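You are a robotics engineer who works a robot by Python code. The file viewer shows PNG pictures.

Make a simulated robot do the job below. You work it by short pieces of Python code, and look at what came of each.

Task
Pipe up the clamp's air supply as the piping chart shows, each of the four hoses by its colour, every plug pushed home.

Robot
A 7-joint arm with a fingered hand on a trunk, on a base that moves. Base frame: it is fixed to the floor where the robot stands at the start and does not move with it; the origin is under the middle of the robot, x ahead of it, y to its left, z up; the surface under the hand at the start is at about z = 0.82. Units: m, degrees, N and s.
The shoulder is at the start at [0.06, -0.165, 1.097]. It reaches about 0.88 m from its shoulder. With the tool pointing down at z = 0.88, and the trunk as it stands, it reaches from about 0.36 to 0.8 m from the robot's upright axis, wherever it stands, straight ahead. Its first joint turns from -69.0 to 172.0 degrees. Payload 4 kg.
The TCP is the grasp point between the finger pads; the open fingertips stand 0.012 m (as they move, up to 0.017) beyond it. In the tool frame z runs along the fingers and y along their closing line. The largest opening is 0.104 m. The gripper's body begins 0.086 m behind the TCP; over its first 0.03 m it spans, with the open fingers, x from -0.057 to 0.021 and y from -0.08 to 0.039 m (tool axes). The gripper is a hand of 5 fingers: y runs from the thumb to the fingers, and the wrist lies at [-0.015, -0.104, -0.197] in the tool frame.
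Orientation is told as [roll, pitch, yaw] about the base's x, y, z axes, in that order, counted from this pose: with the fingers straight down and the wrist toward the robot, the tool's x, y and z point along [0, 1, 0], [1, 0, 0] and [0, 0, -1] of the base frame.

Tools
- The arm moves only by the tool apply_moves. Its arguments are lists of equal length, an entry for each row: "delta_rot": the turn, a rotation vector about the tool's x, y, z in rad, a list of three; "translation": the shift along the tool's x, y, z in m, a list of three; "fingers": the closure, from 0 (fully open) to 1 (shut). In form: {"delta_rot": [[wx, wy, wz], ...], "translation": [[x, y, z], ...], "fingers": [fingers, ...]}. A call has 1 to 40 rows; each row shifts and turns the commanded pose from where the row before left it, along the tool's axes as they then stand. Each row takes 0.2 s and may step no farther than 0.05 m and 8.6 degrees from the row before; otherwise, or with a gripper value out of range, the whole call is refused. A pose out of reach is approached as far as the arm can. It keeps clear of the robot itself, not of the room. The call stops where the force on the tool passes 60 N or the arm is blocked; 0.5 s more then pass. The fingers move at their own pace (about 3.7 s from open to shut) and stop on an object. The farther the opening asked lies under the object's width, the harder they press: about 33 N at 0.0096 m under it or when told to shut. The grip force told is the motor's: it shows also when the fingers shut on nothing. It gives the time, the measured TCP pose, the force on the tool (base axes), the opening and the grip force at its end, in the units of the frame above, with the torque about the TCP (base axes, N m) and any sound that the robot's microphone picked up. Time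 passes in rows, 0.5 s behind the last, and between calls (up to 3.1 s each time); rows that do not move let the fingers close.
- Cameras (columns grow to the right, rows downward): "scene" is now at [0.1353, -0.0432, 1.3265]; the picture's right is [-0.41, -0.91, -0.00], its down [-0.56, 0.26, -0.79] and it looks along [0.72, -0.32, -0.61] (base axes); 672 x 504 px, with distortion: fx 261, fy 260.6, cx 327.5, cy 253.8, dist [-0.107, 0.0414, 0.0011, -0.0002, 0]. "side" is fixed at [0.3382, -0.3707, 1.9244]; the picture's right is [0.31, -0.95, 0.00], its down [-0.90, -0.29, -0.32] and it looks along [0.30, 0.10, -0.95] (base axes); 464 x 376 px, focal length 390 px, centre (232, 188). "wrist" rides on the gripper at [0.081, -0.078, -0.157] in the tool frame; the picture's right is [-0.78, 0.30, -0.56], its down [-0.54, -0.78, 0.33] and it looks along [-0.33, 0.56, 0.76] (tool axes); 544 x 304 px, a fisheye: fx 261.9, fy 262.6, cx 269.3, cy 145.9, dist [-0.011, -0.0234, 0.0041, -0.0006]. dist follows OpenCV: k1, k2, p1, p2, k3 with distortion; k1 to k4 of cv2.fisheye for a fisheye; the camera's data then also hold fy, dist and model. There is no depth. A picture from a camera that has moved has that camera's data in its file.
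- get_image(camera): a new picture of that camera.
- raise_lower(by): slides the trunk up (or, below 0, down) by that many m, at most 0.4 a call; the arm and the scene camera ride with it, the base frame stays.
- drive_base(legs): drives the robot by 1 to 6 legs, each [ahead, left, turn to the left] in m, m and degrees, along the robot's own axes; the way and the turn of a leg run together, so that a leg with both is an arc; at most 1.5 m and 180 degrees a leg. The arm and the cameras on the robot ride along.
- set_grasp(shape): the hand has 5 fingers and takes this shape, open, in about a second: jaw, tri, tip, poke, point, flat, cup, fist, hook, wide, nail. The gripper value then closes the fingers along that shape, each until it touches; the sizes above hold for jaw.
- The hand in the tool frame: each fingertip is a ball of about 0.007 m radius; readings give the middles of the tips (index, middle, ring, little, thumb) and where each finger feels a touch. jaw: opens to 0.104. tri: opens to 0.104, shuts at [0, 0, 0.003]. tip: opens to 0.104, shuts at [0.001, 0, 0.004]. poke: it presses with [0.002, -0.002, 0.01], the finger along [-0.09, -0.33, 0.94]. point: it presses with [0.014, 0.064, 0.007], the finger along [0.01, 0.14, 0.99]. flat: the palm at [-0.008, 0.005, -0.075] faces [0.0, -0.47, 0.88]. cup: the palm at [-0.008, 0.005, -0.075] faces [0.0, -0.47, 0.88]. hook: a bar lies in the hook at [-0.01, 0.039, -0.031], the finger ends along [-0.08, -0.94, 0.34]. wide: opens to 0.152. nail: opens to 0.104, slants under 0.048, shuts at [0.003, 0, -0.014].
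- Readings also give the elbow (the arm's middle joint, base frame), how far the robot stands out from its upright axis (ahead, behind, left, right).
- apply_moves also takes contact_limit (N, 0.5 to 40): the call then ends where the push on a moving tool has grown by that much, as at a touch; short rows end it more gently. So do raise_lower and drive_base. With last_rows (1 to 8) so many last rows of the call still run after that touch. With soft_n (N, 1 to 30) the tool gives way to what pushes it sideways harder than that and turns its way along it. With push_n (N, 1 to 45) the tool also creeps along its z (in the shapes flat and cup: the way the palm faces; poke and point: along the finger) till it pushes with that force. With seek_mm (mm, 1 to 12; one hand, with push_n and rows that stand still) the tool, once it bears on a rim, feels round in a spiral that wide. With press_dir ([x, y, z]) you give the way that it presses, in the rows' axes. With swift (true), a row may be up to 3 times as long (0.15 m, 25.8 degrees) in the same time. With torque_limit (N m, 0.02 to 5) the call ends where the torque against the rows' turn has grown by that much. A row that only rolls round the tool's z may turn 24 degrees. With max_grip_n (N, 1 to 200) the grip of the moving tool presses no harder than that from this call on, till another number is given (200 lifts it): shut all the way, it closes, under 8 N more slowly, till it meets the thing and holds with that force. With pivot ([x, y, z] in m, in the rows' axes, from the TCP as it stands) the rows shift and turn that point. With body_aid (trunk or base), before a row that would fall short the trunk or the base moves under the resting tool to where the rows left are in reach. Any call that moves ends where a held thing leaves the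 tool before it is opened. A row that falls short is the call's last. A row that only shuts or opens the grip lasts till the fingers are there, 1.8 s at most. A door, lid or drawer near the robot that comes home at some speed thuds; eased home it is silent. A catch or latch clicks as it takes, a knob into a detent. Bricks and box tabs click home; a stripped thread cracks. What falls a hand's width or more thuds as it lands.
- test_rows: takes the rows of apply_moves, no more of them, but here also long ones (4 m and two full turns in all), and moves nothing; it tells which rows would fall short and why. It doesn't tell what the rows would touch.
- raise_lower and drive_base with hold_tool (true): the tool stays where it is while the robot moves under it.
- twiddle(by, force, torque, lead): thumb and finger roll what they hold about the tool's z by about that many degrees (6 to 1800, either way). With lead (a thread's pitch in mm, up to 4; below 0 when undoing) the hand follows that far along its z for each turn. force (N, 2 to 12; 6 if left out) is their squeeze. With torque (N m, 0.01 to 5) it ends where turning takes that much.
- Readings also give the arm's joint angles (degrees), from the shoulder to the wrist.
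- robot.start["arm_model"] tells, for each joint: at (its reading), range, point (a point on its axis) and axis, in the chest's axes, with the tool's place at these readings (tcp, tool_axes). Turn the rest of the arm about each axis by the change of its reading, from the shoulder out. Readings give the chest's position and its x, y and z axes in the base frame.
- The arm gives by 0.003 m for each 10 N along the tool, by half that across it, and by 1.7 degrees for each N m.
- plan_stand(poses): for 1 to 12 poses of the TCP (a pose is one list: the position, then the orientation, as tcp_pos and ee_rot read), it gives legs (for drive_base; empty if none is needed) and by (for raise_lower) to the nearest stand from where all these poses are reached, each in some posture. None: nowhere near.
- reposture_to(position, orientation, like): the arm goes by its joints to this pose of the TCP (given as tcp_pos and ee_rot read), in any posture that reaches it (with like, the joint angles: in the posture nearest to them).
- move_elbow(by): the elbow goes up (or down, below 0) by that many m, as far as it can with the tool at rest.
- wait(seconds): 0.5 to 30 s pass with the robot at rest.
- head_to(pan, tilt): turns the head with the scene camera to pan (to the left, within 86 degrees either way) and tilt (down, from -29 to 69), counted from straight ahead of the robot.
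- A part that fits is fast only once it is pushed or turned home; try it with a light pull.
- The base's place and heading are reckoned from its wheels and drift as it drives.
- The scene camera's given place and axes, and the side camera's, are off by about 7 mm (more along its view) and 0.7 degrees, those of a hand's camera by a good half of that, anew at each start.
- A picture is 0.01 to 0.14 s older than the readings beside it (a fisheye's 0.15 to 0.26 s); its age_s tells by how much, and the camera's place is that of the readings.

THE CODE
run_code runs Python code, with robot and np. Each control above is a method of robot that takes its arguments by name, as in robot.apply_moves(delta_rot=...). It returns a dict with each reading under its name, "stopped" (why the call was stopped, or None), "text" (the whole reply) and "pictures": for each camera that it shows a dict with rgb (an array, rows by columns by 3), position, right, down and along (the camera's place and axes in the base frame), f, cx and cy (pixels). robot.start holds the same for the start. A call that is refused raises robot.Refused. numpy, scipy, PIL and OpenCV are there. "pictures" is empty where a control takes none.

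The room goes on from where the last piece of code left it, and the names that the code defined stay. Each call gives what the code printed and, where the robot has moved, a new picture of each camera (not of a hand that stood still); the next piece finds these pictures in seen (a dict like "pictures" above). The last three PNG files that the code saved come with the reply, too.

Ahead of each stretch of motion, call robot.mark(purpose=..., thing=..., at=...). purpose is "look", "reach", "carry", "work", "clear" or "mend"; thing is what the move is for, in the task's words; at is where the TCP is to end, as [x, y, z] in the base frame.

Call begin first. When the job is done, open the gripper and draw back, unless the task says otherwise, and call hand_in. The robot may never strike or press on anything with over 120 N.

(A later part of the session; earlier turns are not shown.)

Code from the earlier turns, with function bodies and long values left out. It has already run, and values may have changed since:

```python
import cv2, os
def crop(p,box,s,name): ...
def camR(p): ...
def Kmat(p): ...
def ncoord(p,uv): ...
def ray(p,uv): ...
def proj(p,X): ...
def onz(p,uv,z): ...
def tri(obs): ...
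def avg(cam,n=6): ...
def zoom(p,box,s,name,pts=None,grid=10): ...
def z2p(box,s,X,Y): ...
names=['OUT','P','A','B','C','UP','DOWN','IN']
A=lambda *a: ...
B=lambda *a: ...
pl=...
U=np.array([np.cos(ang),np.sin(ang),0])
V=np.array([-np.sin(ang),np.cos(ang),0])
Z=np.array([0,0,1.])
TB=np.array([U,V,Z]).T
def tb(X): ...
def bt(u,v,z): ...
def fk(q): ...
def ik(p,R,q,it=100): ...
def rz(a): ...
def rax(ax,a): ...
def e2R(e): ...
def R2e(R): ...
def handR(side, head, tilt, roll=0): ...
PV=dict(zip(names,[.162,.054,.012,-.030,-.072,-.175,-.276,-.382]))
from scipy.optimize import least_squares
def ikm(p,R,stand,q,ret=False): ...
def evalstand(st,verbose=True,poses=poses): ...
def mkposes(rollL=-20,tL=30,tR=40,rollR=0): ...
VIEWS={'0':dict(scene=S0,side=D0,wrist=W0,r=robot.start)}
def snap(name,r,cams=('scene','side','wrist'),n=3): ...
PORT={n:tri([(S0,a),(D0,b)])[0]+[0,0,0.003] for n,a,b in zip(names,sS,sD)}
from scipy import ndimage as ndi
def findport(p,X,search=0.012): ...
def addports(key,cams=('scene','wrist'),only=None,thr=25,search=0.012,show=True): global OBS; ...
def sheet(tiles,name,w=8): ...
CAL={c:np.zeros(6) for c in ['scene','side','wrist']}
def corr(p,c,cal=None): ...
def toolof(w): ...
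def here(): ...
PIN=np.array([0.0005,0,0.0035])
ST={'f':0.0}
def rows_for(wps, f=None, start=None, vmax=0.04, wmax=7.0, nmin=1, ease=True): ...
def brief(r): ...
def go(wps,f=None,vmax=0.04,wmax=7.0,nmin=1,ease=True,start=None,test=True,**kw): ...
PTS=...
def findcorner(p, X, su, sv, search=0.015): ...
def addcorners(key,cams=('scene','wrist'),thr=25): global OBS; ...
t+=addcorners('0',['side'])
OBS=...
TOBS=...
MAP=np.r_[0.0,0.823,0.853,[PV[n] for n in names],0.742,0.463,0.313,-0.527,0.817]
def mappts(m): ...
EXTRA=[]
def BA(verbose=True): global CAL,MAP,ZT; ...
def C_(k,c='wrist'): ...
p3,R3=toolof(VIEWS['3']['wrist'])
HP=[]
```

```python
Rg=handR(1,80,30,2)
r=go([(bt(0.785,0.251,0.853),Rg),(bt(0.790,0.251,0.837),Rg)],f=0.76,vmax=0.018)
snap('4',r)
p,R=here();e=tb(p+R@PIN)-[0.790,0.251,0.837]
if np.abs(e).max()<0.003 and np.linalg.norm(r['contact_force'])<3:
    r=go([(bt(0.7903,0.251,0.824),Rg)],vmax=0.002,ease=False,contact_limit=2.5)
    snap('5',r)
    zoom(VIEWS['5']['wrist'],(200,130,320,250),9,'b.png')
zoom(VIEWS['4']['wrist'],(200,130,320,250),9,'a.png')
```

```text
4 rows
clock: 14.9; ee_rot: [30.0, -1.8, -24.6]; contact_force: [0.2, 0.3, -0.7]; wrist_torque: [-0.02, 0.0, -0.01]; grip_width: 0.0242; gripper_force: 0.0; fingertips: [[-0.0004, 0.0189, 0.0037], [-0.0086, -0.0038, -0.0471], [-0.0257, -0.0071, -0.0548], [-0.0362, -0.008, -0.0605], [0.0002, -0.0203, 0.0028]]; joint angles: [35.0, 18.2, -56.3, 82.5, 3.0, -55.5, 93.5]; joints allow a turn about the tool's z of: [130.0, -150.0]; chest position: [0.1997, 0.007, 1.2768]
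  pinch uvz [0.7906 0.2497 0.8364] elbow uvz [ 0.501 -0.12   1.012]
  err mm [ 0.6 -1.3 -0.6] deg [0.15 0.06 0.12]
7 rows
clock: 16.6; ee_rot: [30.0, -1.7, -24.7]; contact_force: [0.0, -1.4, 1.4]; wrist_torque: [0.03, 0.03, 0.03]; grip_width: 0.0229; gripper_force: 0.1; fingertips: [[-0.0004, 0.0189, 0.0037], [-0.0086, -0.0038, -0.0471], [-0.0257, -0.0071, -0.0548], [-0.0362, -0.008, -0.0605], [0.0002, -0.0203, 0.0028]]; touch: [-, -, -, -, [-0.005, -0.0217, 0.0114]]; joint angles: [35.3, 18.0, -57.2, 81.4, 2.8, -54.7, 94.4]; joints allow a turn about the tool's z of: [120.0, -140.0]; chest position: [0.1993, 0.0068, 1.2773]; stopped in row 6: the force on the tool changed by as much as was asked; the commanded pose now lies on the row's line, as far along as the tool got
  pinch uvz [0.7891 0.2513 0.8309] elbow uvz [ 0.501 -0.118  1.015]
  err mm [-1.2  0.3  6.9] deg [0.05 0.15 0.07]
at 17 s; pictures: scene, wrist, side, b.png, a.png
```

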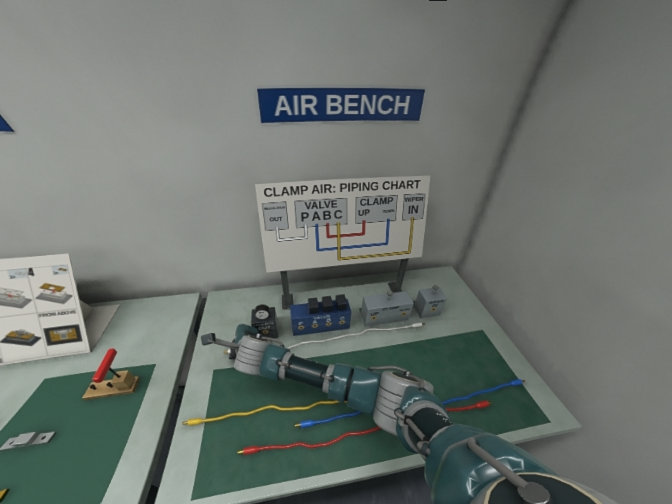

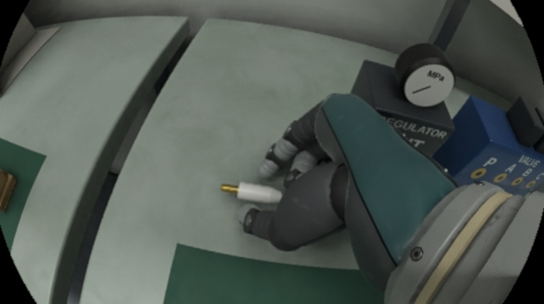

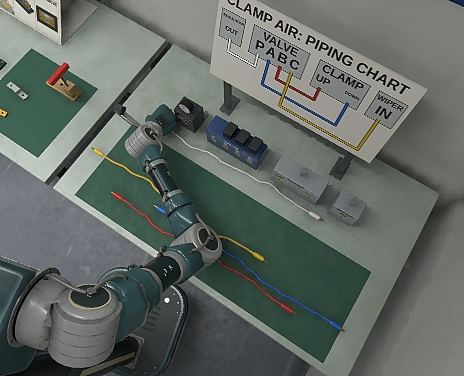

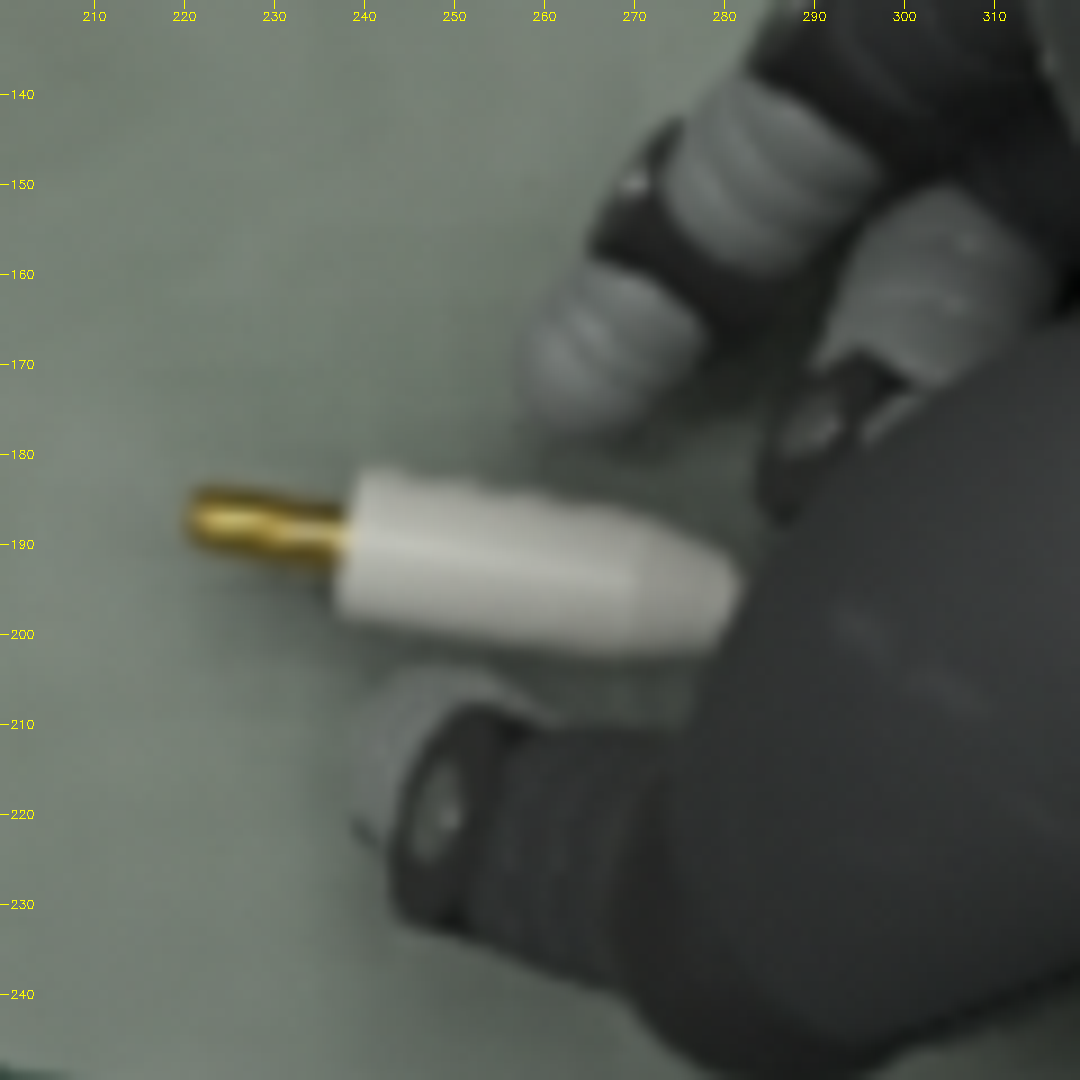

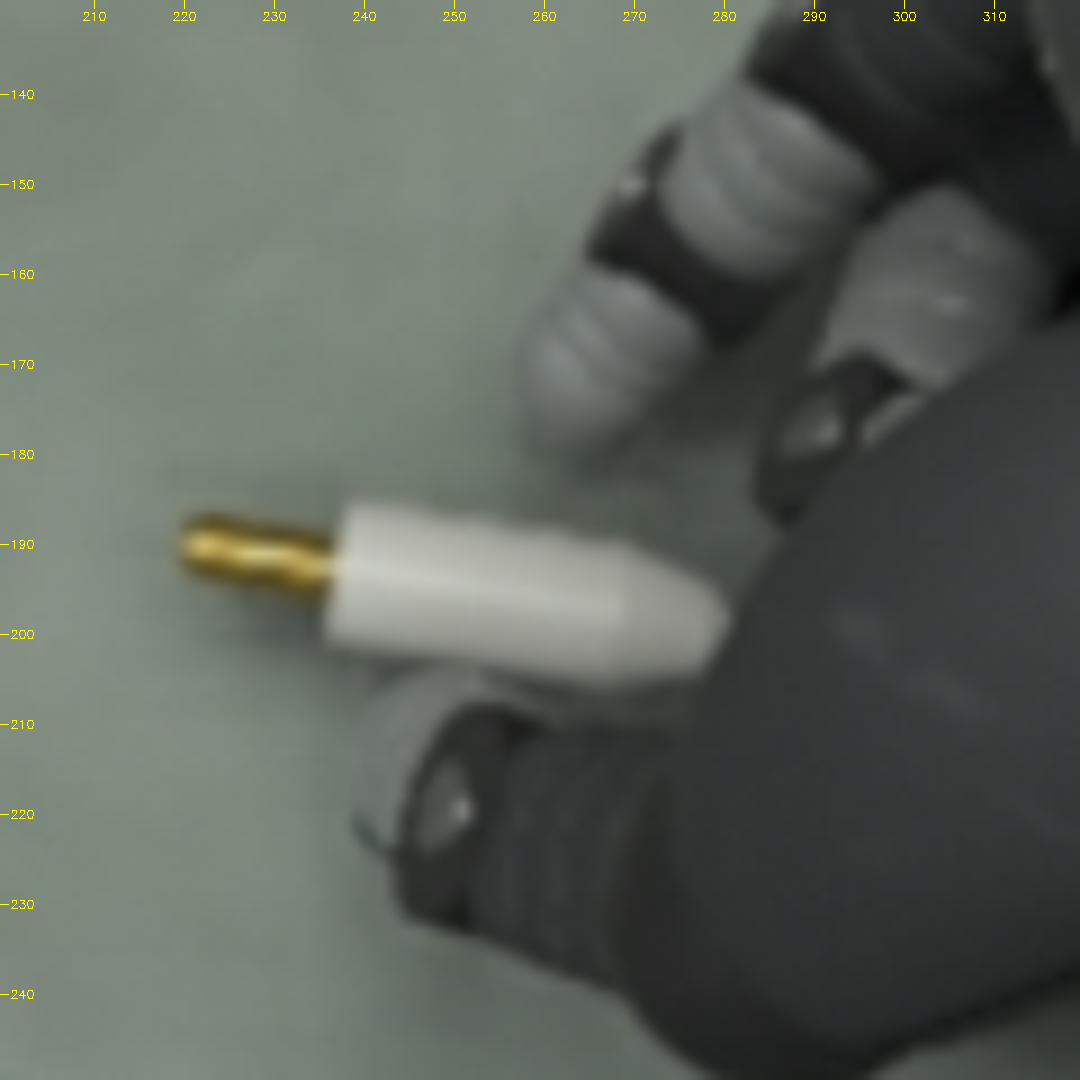

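```python
Rg=handR(1,79,30,-1.5)
p,R=here();pn=p+R@PIN
r=go([(pn+np.array([0,0,-0.0012])+0.0006*U,Rg)],f=1.0,nmin=2,vmax=0.01)
r=robot.apply_moves(delta_rot=[[0,0,0]]*3,translation=[[0,0,0]]*3,fingers=[1.0]*3);brief(r)
snap('6',r)
zoom(VIEWS['6']['wrist'],(200,130,320,250),9,'a.png')
```

```text
2 rows
clock: 17.7; ee_rot: [30.1, 1.2, -25.7]; contact_force: [0.3, 0.5, 3.6]; wrist_torque: [-0.02, 0.04, 0.01]; grip_width: 0.0068; gripper_force: 19.8; fingertips: [[0.001, 0.0097, 0.0037], [-0.0088, -0.0032, -0.0494], [-0.0244, -0.0063, -0.0577], [-0.0355, -0.0081, -0.0644], [0.0003, -0.0098, 0.0032]]; touch: [[0.0, 0.0062, 0.0054], -, -, -, [0.0007, -0.0062, 0.0051]]; joint angles: [35.9, 17.6, -56.4, 80.6, 6.1, -55.9, 93.8]; joints allow a turn about the tool's z of: [110.0, -130.0]; chest position: [0.1995, 0.0071, 1.2773]
  pinch uvz [0.7895 0.2524 0.8295] elbow uvz [ 0.505 -0.116  1.017]
  err mm [-0.1  1.1 -0.2] deg [-0.17 -0.31 -0.01]
clock: 18.7; ee_rot: [30.5, 1.4, -25.7]; contact_force: [-0.6, -0.1, 9.5]; mean force: [0.21, 0.33, 6.16]; wrist_torque: [0.04, -0.02, 0.02]; grip_width: 0.0052; gripper_force: 33.3; fingertips: [[0.0023, 0.0058, 0.0024], [-0.0083, -0.002, -0.0586], [-0.025, -0.0059, -0.064], [-0.0373, -0.0066, -0.0696], [0.001, -0.004, 0.0007]]; touch: [[-0.001, 0.0049, 0.0072], -, -, -, [-0.0025, -0.0031, 0.006]]; joint angles: [36.3, 17.5, -56.2, 80.7, 6.6, -56.1, 93.5]; joints allow a turn about the tool's z of: [110.0, -130.0]; chest position: [0.1971, 0.0074, 1.2773]
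  pinch uvz [0.7895 0.2519 0.8346] elbow uvz [ 0.508 -0.117  1.019]
at 19 s; pictures: scene, wrist, side, a.png
```

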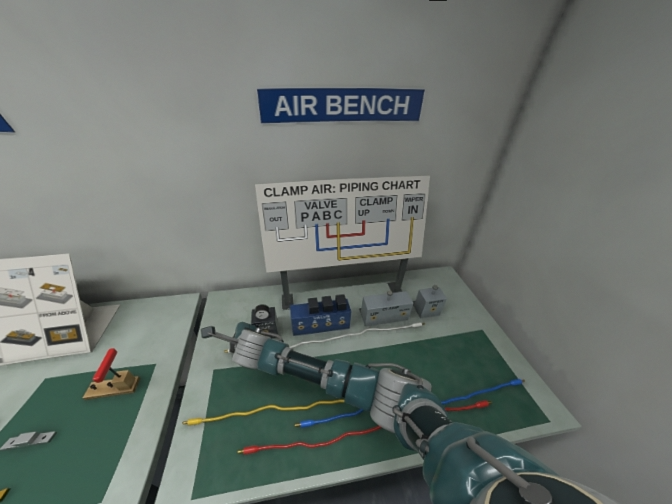

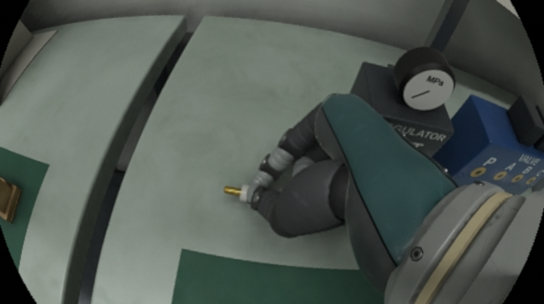

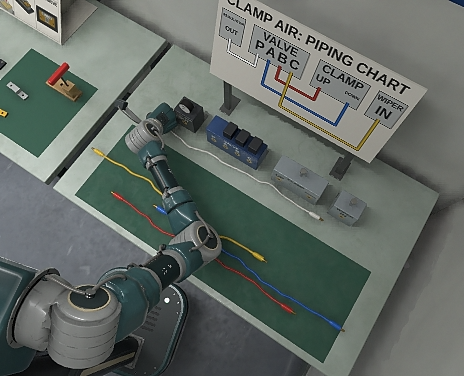

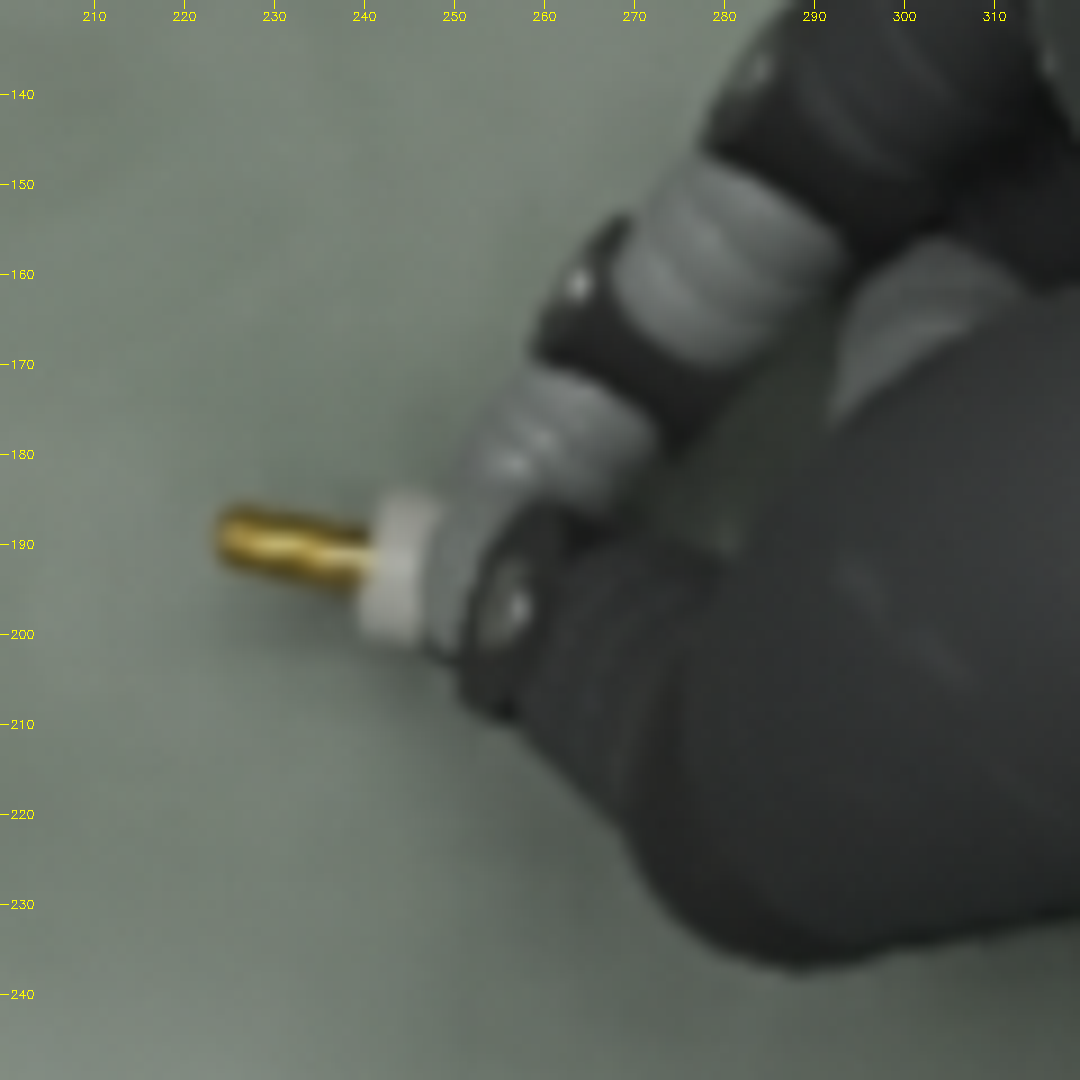

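```python
robot.mark(purpose='mend',thing='white hose, left plug',at=bt(0.79,0.249,0.83).tolist())
Rg=handR(1,88,0,0)
r=go([(bt(0.789,0.249,0.853),Rg)],f=0.76,vmax=0.02,max_grip_n=5)
r=robot.set_grasp(shape='nail');brief(r)
PIN=np.array([0.003,0,-0.014])
r=go([(bt(0.790,0.249,0.850),Rg)],f=0.77,vmax=0.02,nmin=13)
snap('7',r)
zoom(VIEWS['7']['wrist'],(200,120,340,260),8,'a.png')
zoom(VIEWS['7']['scene'],(190,290,290,390),10,'b.png')
```

```text
6 rows
clock: 20.4; ee_rot: [-0.2, 0.2, -16.6]; contact_force: [0.0, 0.8, -0.2]; wrist_torque: [0.0, -0.01, 0.03]; grip_width: 0.0247; gripper_force: 0.0; fingertips: [[0.0002, 0.0188, 0.004], [-0.0091, -0.0034, -0.0479], [-0.0257, -0.007, -0.055], [-0.0361, -0.0086, -0.0617], [-0.0009, -0.0213, 0.0018]]; joint angles: [49.5, 9.5, -65.9, 71.9, 12.2, -78.6, 73.8]; joints allow a turn about the tool's z of: [60.0, -120.0]; chest position: [0.1997, 0.0085, 1.2759]
  pinch uvz [0.7892 0.2486 0.8474] elbow uvz [ 0.548 -0.056  1.064]
  err mm [ 0.2 -0.4 -5.6] deg [-0.25  0.2   0.12]
clock: 21.3; ee_rot: [-0.1, 0.3, -16.7]; contact_force: [0.5, -0.2, 0.1]; wrist_torque: [0.02, -0.03, 0.02]; grip_width: 0.0916; gripper_force: 0.1; fingertips: [[-0.0001, 0.0581, 0.0021], [-0.0091, -0.0034, -0.0479], [-0.0257, -0.007, -0.055], [-0.0361, -0.0086, -0.0617], [0.0006, -0.0581, 0.0023]]; joint angles: [49.4, 9.5, -65.9, 72.0, 12.2, -78.6, 73.8]; chest position: [0.1996, 0.0085, 1.2759]
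  pinch uvz [0.7892 0.2486 0.8475] elbow uvz [ 0.548 -0.056  1.064]
13 rows
clock: 26.0; ee_rot: [-0.1, 0.3, -16.7]; contact_force: [-0.2, -0.8, -0.2]; wrist_torque: [-0.03, 0.02, 0.02]; grip_width: 0.0246; gripper_force: 0.2; fingertips: [[0.0017, 0.0196, -0.0134], [-0.0084, -0.0036, -0.0472], [-0.0257, -0.007, -0.055], [-0.0354, -0.0078, -0.0619], [0.0039, -0.0202, -0.0148]]; joint angles: [48.4, 9.4, -66.1, 70.2, 11.4, -76.4, 74.0]; joints allow a turn about the tool's z of: [60.0, -120.0]; chest position: [0.1996, 0.0084, 1.2759]
  pinch uvz [0.7904 0.248  0.8496] elbow uvz [ 0.548 -0.055  1.058]
  err mm [ 0.4 -1.  -0.4] deg [-0.13  0.13  0.08]
at 26 s; pictures: scene, wrist, side, a.png, b.png
```

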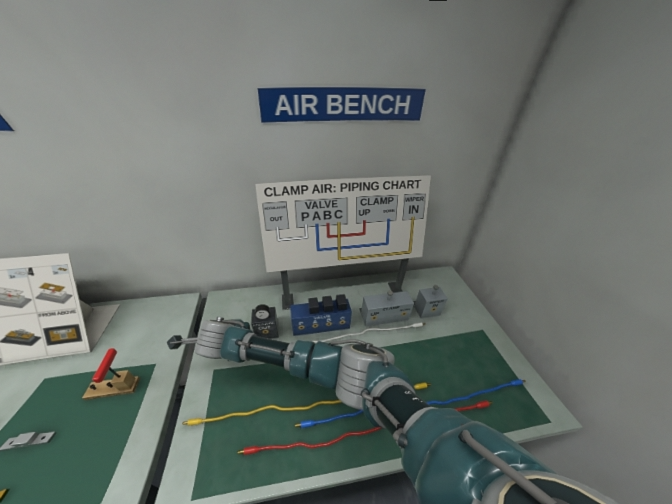

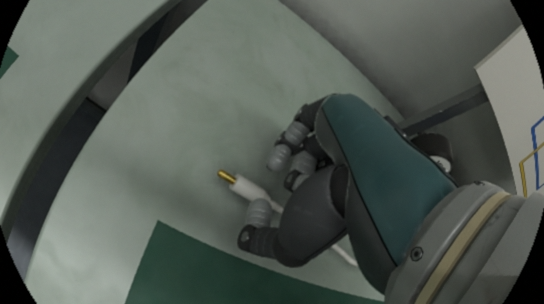

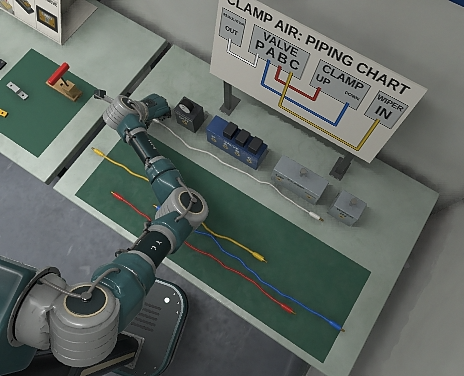

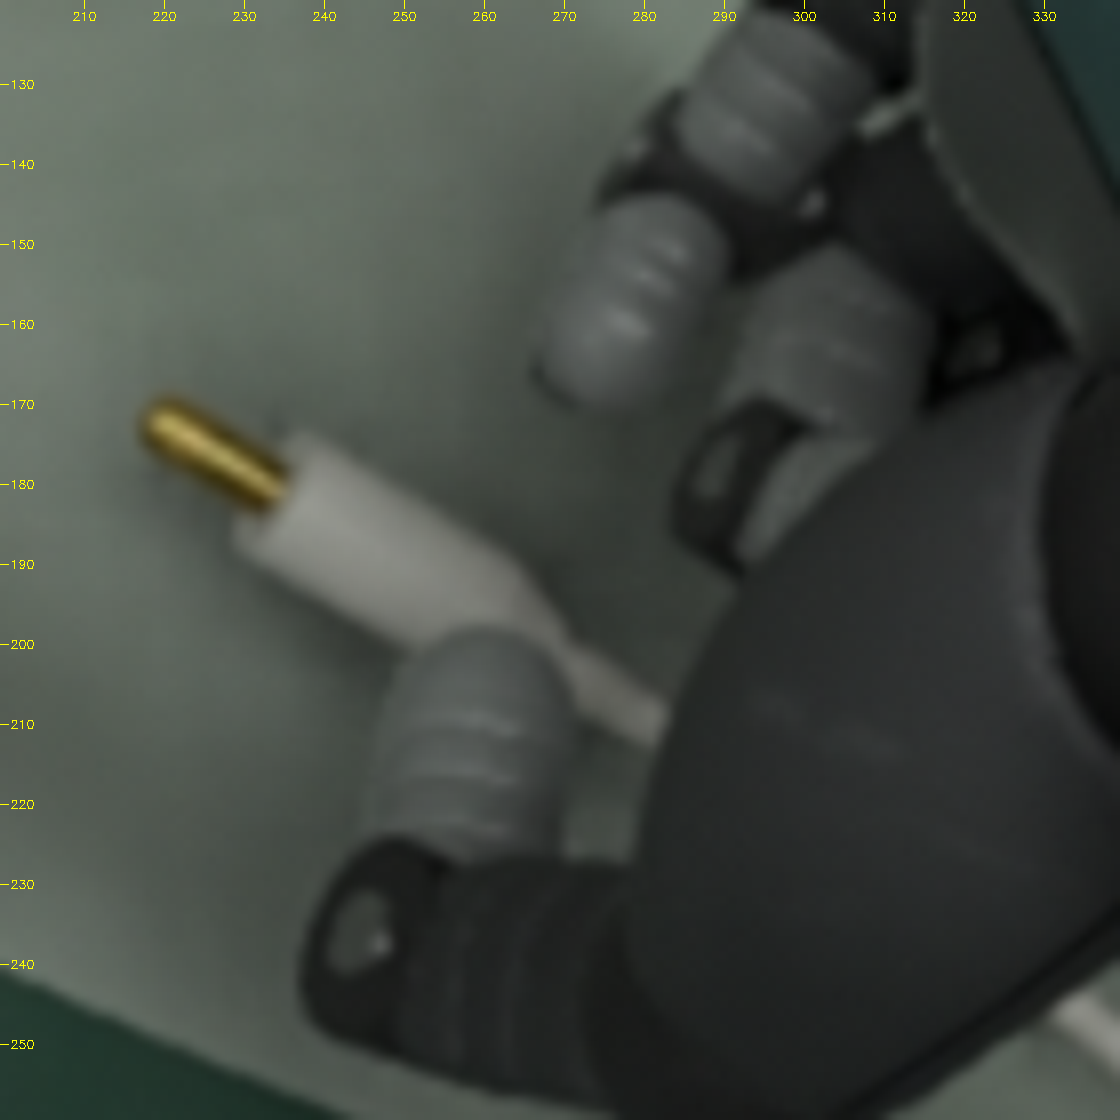

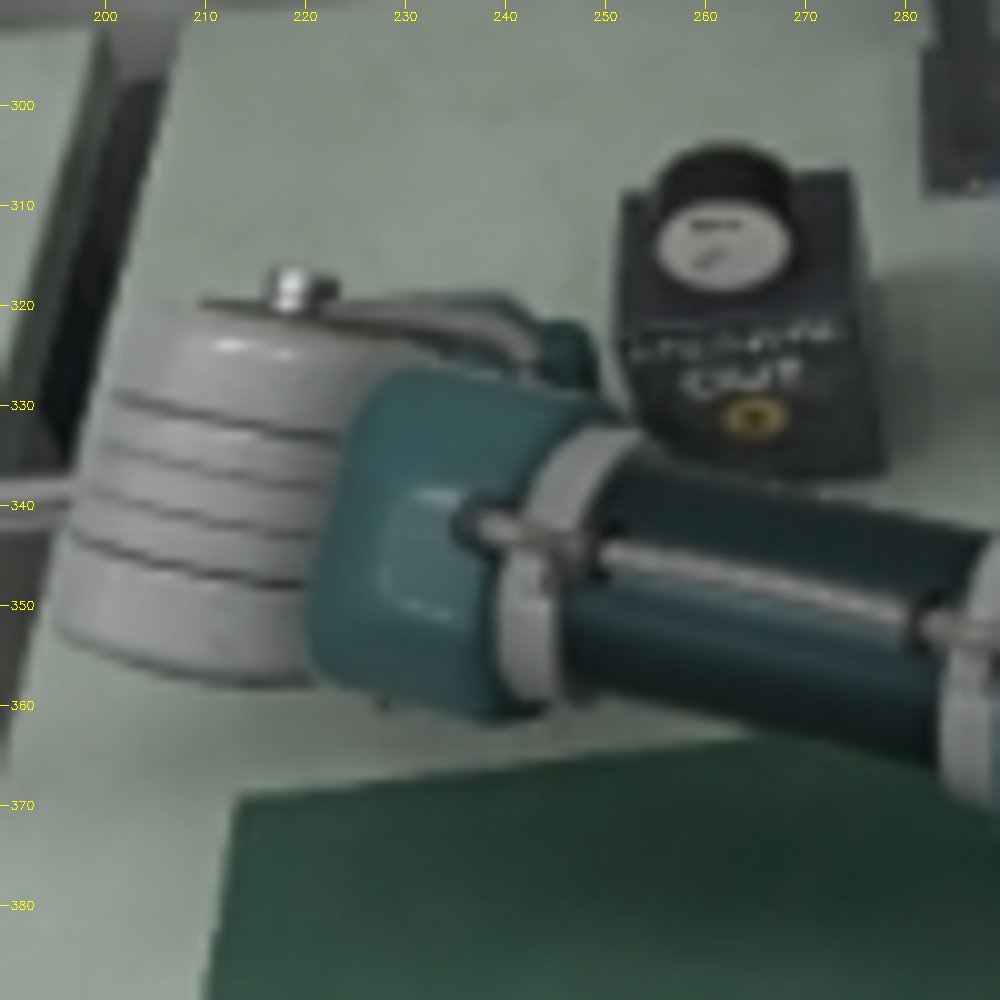

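```python
EXTRA.append((15,0.8203,0.0007));BA(False)
ZP=ZT+0.0063
a=[tb(onz(C_('7'),z2p((200,120),8,*uv),ZP)) for uv in [(143,412),(268,490),(570,670)]];print(a)
pu=(a[1][0]+a[2][0])/2;pv=a[1][1]-0.0175;print(pu,pv)
assert abs(pu-0.79)<0.004 and abs(pv-0.249)<0.005
Rg=handR(1,89,0,0)
r=go([(bt(pu,pv,0.834),Rg)],vmax=0.008)
def still(n,f=None,**kw):
    f=ST['f'] if f is None else f;ST['f']=f
    r=robot.apply_moves(delta_rot=[[0,0,0]]*n,translation=[[0,0,0]]*n,fingers=[f]*n,**kw);ST['r']=r;brief(r);return r
r=still(4,push_n=3)
snap('8',r)
zoom(VIEWS['8']['wrist'],(200,120,340,260),8,'a.png')
```

```text
3 wrist C [-1.03  0.57]
map [-0.0012  0.819   0.8597  0.1538  0.047   0.005  -0.0369 -0.0789 -0.1805 -0.2803 -0.3847  0.7392  0.4605  0.3031 -0.5336  0.8202] 
sd [0.0017 0.0008 0.0009 0.0007 0.0006 0.0006 0.0006 0.0006 0.0007 0.0007 0.0009 0.0008 0.0008 0.0006 0.001  0.0007] 
 {'scene': array([ 0.    , -0.0046, -0.0005,  0.0024,  0.0059, -0.0089]), 'side': array([-0.0034, -0.0042,  0.0033, -0.0049,  0.0062, -0.0049]), 'wrist': array([ 0.0056,  0.0029,  0.0002, -0.0001, -0.0013, -0.0004])} [0.0009 0.001  0.0013] rms 0.503787188559958
[array([0.7903, 0.2776, 0.8265]), array([0.7898, 0.2637, 0.8265]), array([0.7885, 0.2278, 0.8265])]
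0.7891305881609689 0.24623455173825115
2 rows
clock: 26.9; ee_rot: [0.1, 0.3, -16.1]; contact_force: [0.0, 0.2, 0.0]; wrist_torque: [0.03, 0.04, -0.02]; grip_width: 0.0246; gripper_force: 0.1; fingertips: [[0.0017, 0.0196, -0.0134], [-0.0084, -0.0036, -0.0472], [-0.0257, -0.007, -0.055], [-0.0354, -0.0078, -0.0619], [0.0039, -0.0202, -0.0148]]; joint angles: [47.4, 9.2, -66.4, 68.7, 10.6, -74.2, 74.2]; joints allow a turn about the tool's z of: [60.0, -110.0]; chest position: [0.1995, 0.0084, 1.2759]
  pinch uvz [0.7876 0.2474 0.8335] elbow uvz [ 0.542 -0.055  1.054]
  err mm [-1.6  1.2 -0.5] deg [-0.03  0.16 -0.38]
clock: 28.1; ee_rot: [0.1, 0.3, -16.0]; contact_force: [0.3, -0.3, 0.4]; mean force: [0.04, -0.01, -0.31]; wrist_torque: [-0.01, -0.01, -0.02]; grip_width: 0.0246; gripper_force: 0.0; fingertips: [[0.0017, 0.0196, -0.0134], [-0.0084, -0.0036, -0.0472], [-0.0257, -0.007, -0.055], [-0.0354, -0.0078, -0.0619], [0.0039, -0.0202, -0.0148]]; joint angles: [47.1, 8.9, -66.5, 67.8, 10.3, -73.4, 74.3]; joints allow a turn about the tool's z of: [60.0, -110.0]; chest position: [0.1996, 0.0085, 1.2759]
  pinch uvz [0.7888 0.2477 0.8303] elbow uvz [ 0.54  -0.055  1.052]
at 28 s; pictures: scene, wrist, side, a.png
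```

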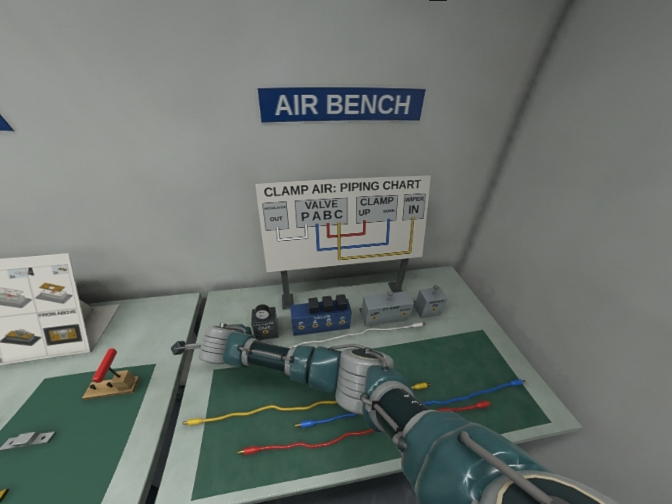

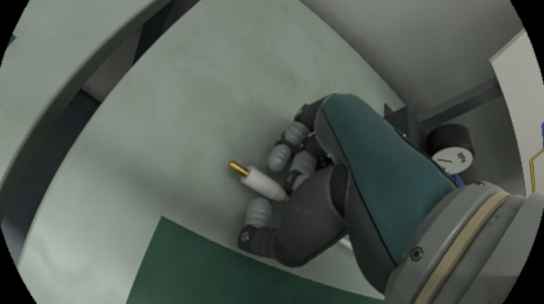

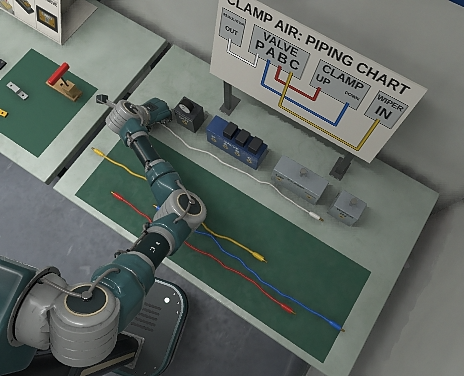

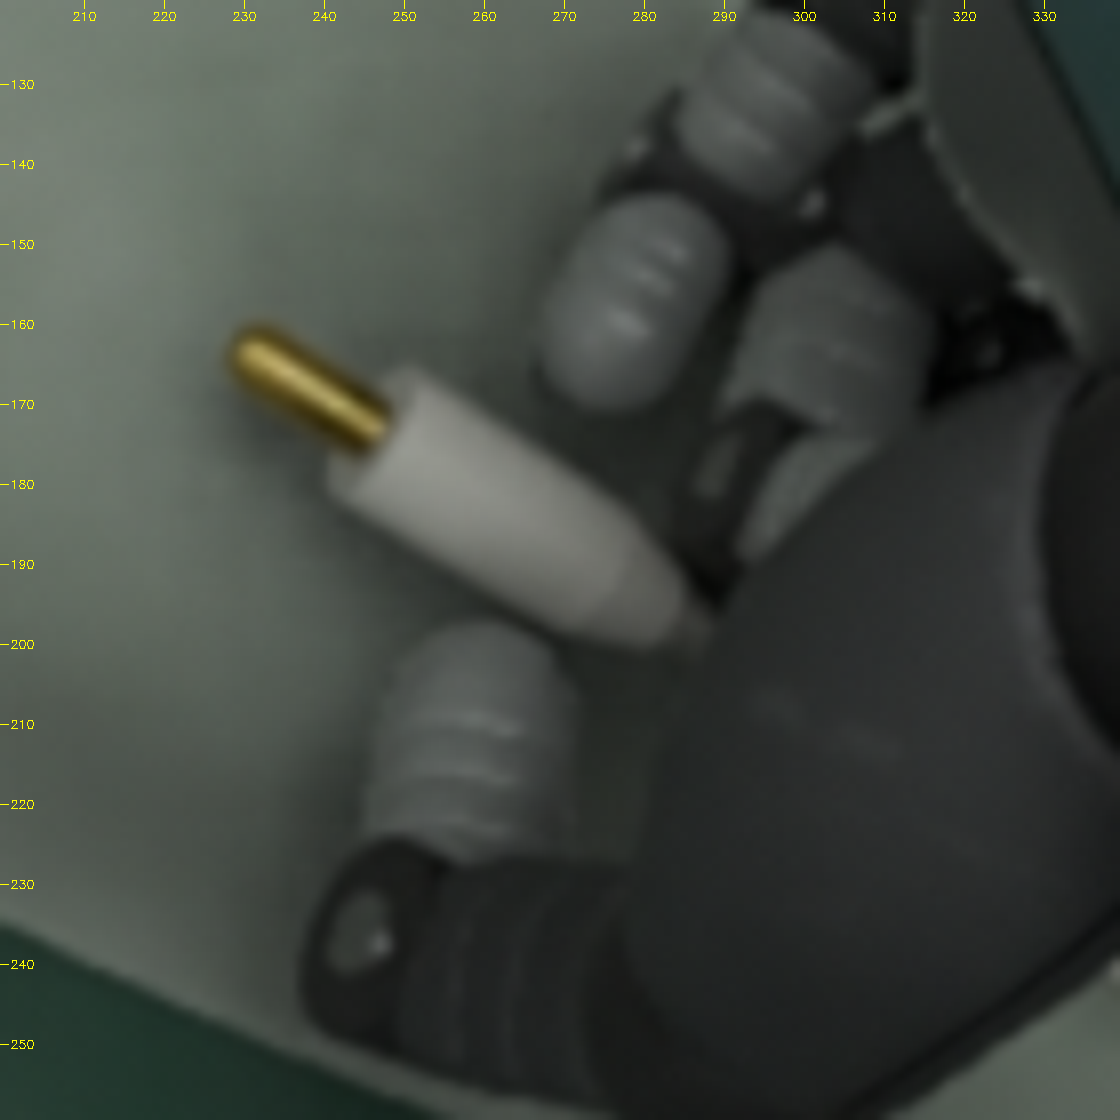

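```python
r=still(4,push_n=3)
r=still(5,f=1.0,push_n=3,max_grip_n=5)
snap('9',r)
zoom(VIEWS['9']['wrist'],(200,120,340,260),8,'a.png')
```

```text
clock: 29.5; ee_rot: [0.2, 0.1, -16.2]; contact_force: [0.4, 0.1, 3.0]; mean force: [0.2, -0.17, 1.72]; wrist_torque: [0.02, -0.1, -0.03]; grip_width: 0.0249; gripper_force: 0.0; fingertips: [[0.0034, 0.0194, -0.0141], [-0.0084, -0.0036, -0.0472], [-0.0257, -0.007, -0.055], [-0.0354, -0.0078, -0.0619], [0.0039, -0.0202, -0.0148]]; touch: [[0.0061, 0.0151, -0.0066], -, -, -, -]; joint angles: [46.9, 8.7, -66.6, 67.2, 9.9, -72.8, 74.4]; joints allow a turn about the tool's z of: [60.0, -110.0]; chest position: [0.1994, 0.0087, 1.2767]
  pinch uvz [0.79   0.247  0.8269] elbow uvz [ 0.541 -0.054  1.052]
clock: 31.7; ee_rot: [0.2, 0.2, -16.1]; contact_force: [-1.2, 0.6, 4.0]; mean force: [0.36, 0.15, 2.98]; wrist_torque: [0.0, -0.04, 0.02]; grip_width: 0.0084; gripper_force: 5.2; fingertips: [[0.0027, 0.0102, -0.0133], [-0.0088, -0.0036, -0.0562], [-0.025, -0.0055, -0.0638], [-0.0374, -0.0057, -0.0695], [0.0025, -0.0126, -0.0145]]; touch: [[0.0056, 0.0087, -0.0109], -, -, -, [0.0023, -0.0077, -0.0149]]; joint angles: [46.9, 8.7, -66.5, 67.2, 10.0, -72.8, 74.3]; joints allow a turn about the tool's z of: [60.0, -110.0]; chest position: [0.1991, 0.0089, 1.2767]
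  pinch uvz [0.7897 0.2474 0.8271] elbow uvz [ 0.541 -0.054  1.052]
at 32 s; pictures: scene, wrist, side, a.png
```

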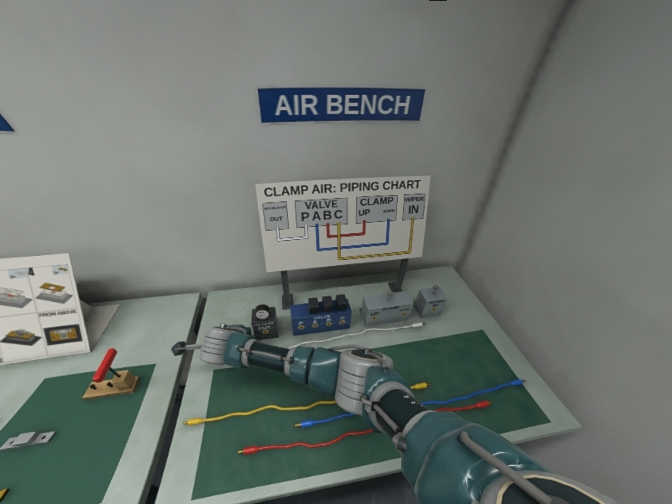

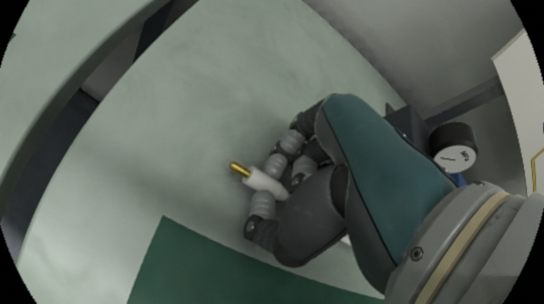

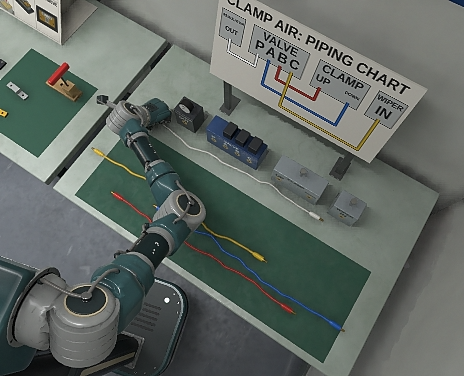

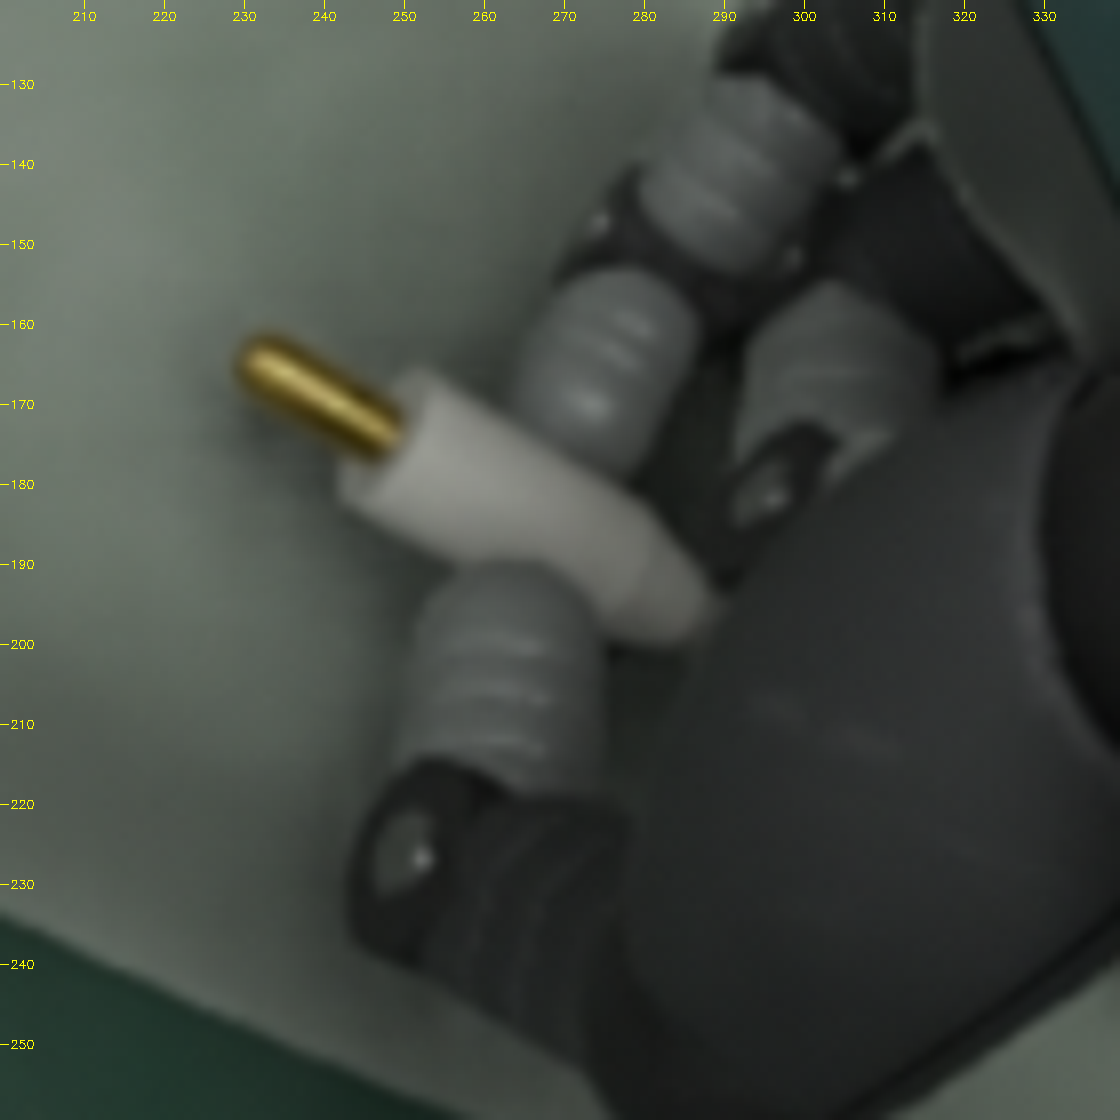

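```python
robot.mark(purpose='carry',thing='white hose, left plug',at=(PORT['OUT']-0.04*U-0.014*Z).tolist())
r=robot.apply_moves(delta_rot=[[0,0,0]]*4,translation=[[0,0,-0.008]]*4,fingers=[1.0]*4);brief(r)
snap('10',r)
zoom(VIEWS['10']['wrist'],(200,120,340,260),8,'a.png')
for roll in [0,-15,-30]:
    R=handR(1,0,0,roll);p=bt(0.802,0.154,0.86)-R@PIN
    print(roll,ikm(p,R,(0.191,0.059,0,1.276),[35,10,-50,80,0,-80,120]))
    rows=rows_for([(bt(0.66,0.31,0.865),handR(1,90,0,0)),(bt(0.70,0.19,0.865),handR(1,30,0,roll)),(bt(0.76,0.154,0.86),R),(bt(0.802,0.154,0.86),R)])
    print(robot.test_rows(**rows)['text'])
```

```text
clock: 33.0; ee_rot: [0.1, 0.3, -16.1]; contact_force: [0.6, -0.3, 0.1]; wrist_torque: [0.02, -0.01, 0.01]; grip_width: 0.0078; gripper_force: 5.1; fingertips: [[0.0028, 0.0101, -0.0132], [-0.0088, -0.0036, -0.0562], [-0.025, -0.0055, -0.0638], [-0.0374, -0.0057, -0.0695], [0.002, -0.0134, -0.0161]]; touch: [[0.0034, 0.0061, -0.0136], -, -, -, [0.0033, -0.0063, -0.0142]]; joint angles: [48.1, 9.8, -65.0, 72.1, 11.2, -77.5, 73.0]; joints allow a turn about the tool's z of: [60.0, -120.0]; chest position: [0.2, 0.008, 1.2771]
  pinch uvz [0.7878 0.2481 0.8576] elbow uvz [ 0.545 -0.058  1.059]
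0 (array([  64.9218,   -2.4117,  -80.9305,   33.437 ,   45.1731, -103.9954,  141.9429]), np.float64(5.217888822117029e-16), np.float64(11.00455841313861), array([0.5793, 0.0296, 1.1358]))
every row is in reach
fingertips at the last pose, as now bent (base frame): [[0.815, -0.067, 0.859], [0.805, -0.052, 0.903], [0.79, -0.046, 0.91], [0.779, -0.042, 0.915], [0.818, -0.045, 0.862]]
-15 (array([ 66.6005,  10.4973, -84.6621,  52.0444,  59.5527, -95.3028, 148.287 ]), np.float64(3.6083773102964263e-16), np.float64(19.697207564155164), array([ 0.6013, -0.0435,  1.1444]))
every row is in reach
fingertips at the last pose, as now bent (base frame): [[0.815, -0.067, 0.856], [0.802, -0.062, 0.902], [0.787, -0.058, 0.909], [0.775, -0.056, 0.915], [0.818, -0.046, 0.865]]
-30 (array([ 61.575 ,  19.4885, -75.2725,  62.7571,  60.5002, -87.5022, 146.8052]), np.float64(3.7031353629688067e-16), np.float64(25.19480416771512), array([ 0.5946, -0.1   ,  1.1259]))
every row is in reach
fingertips at the last pose, as now bent (base frame): [[0.815, -0.065, 0.854], [0.8, -0.073, 0.899], [0.784, -0.07, 0.906], [0.772, -0.069, 0.91], [0.818, -0.047, 0.868]]
at 34 s; pictures: scene, wrist, side, a.png
```

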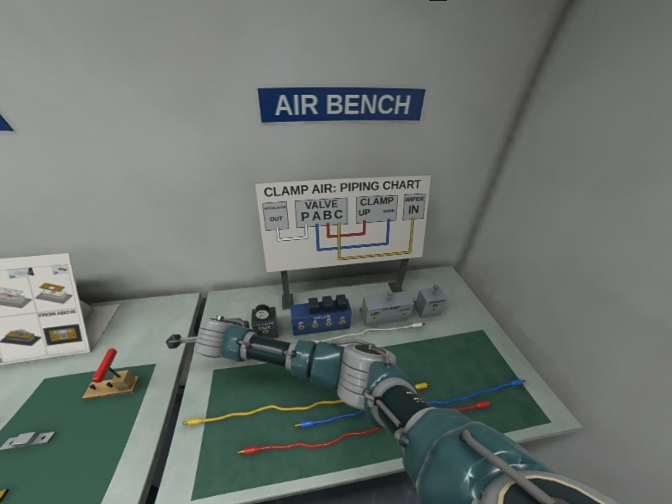

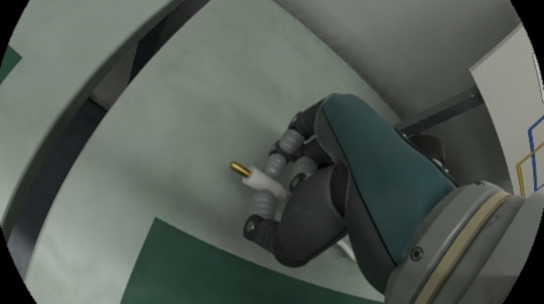

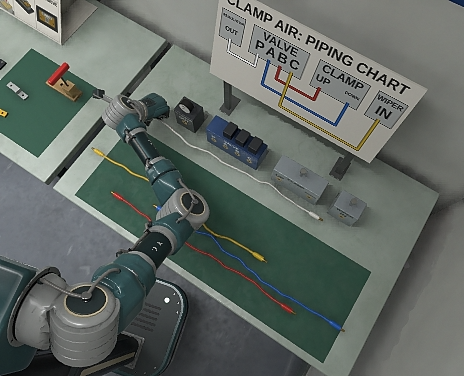

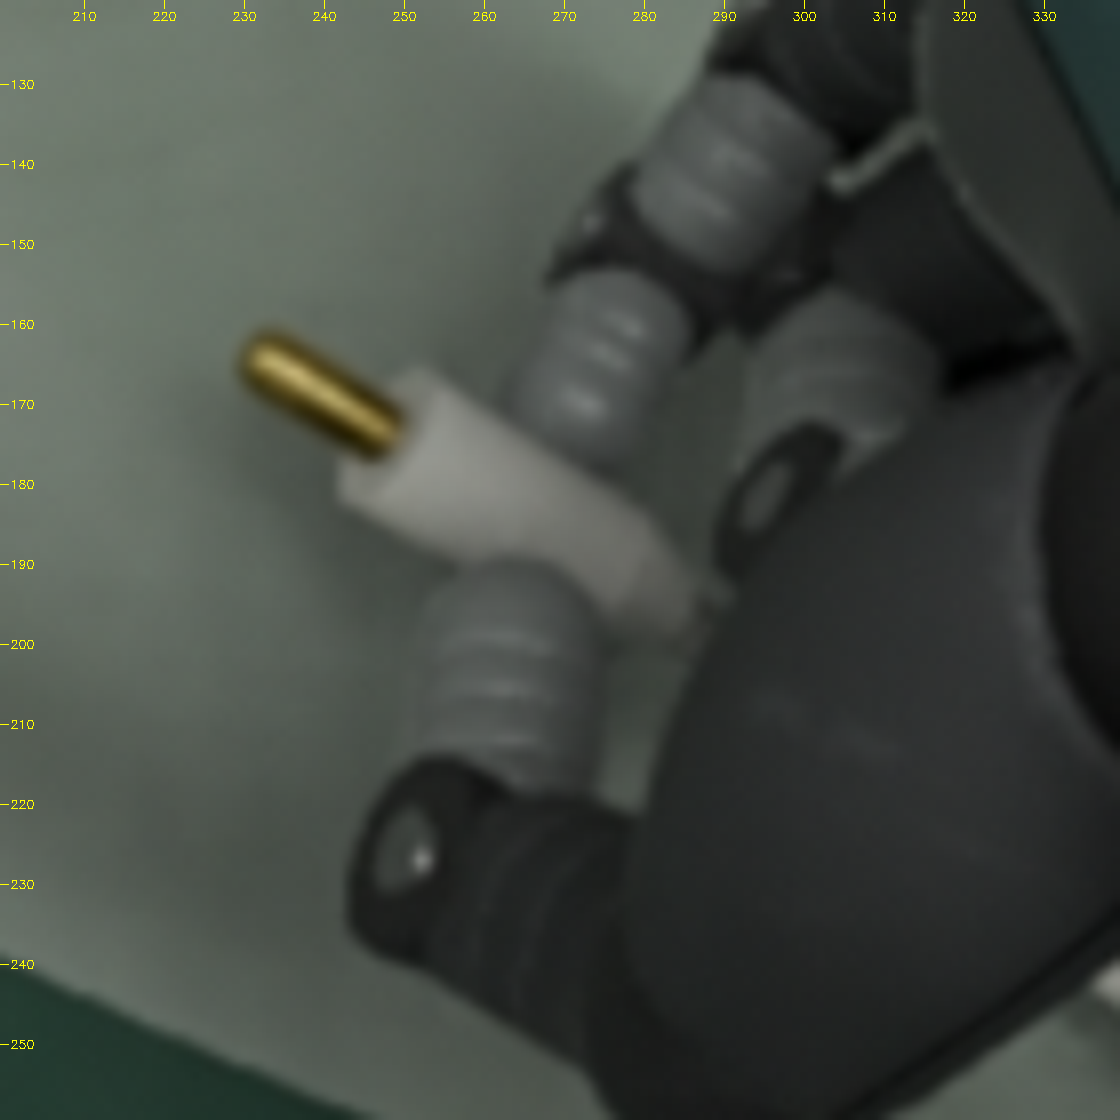

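```python
r=go([(bt(0.69,0.265,0.872),handR(1,94,0,0)),(bt(0.62,0.315,0.875),handR(1,97,0,0))],vmax=0.025,max_grip_n=8)
snap('11',r)
zoom(VIEWS['11']['wrist'],(200,120,340,260),8,'a.png')
zoom(VIEWS['11']['side'],(80,80,380,300),4,'b.png',grid=20)
```

```text
8 rows
clock: 35.5; ee_rot: [0.4, -0.2, -7.8]; contact_force: [-0.2, 0.2, -0.8]; wrist_torque: [0.05, 0.02, -0.03]; grip_width: 0.0064; gripper_force: 7.8; fingertips: [[0.0038, 0.0098, -0.013], [-0.0086, -0.0026, -0.058], [-0.0253, -0.0042, -0.0649], [-0.0367, -0.0045, -0.0697], [0.002, -0.0127, -0.0147]]; touch: [[0.0021, 0.0048, -0.0132], -, -, -, [0.0022, -0.0089, -0.0142]]; joint angles: [41.0, 4.9, -73.8, 92.8, 3.9, -93.5, 80.0]; joints allow a turn about the tool's z of: [40.0, -210.0]; chest position: [0.1988, 0.0082, 1.2764]
  pinch uvz [0.6212 0.3142 0.8758] elbow uvz [ 0.511 -0.037  1.024]
  err mm [ 1.2 -0.8  0.8] deg [ 0.11 -0.32  0.  ]
at 36 s; pictures: scene, wrist, side, a.png, b.png
```

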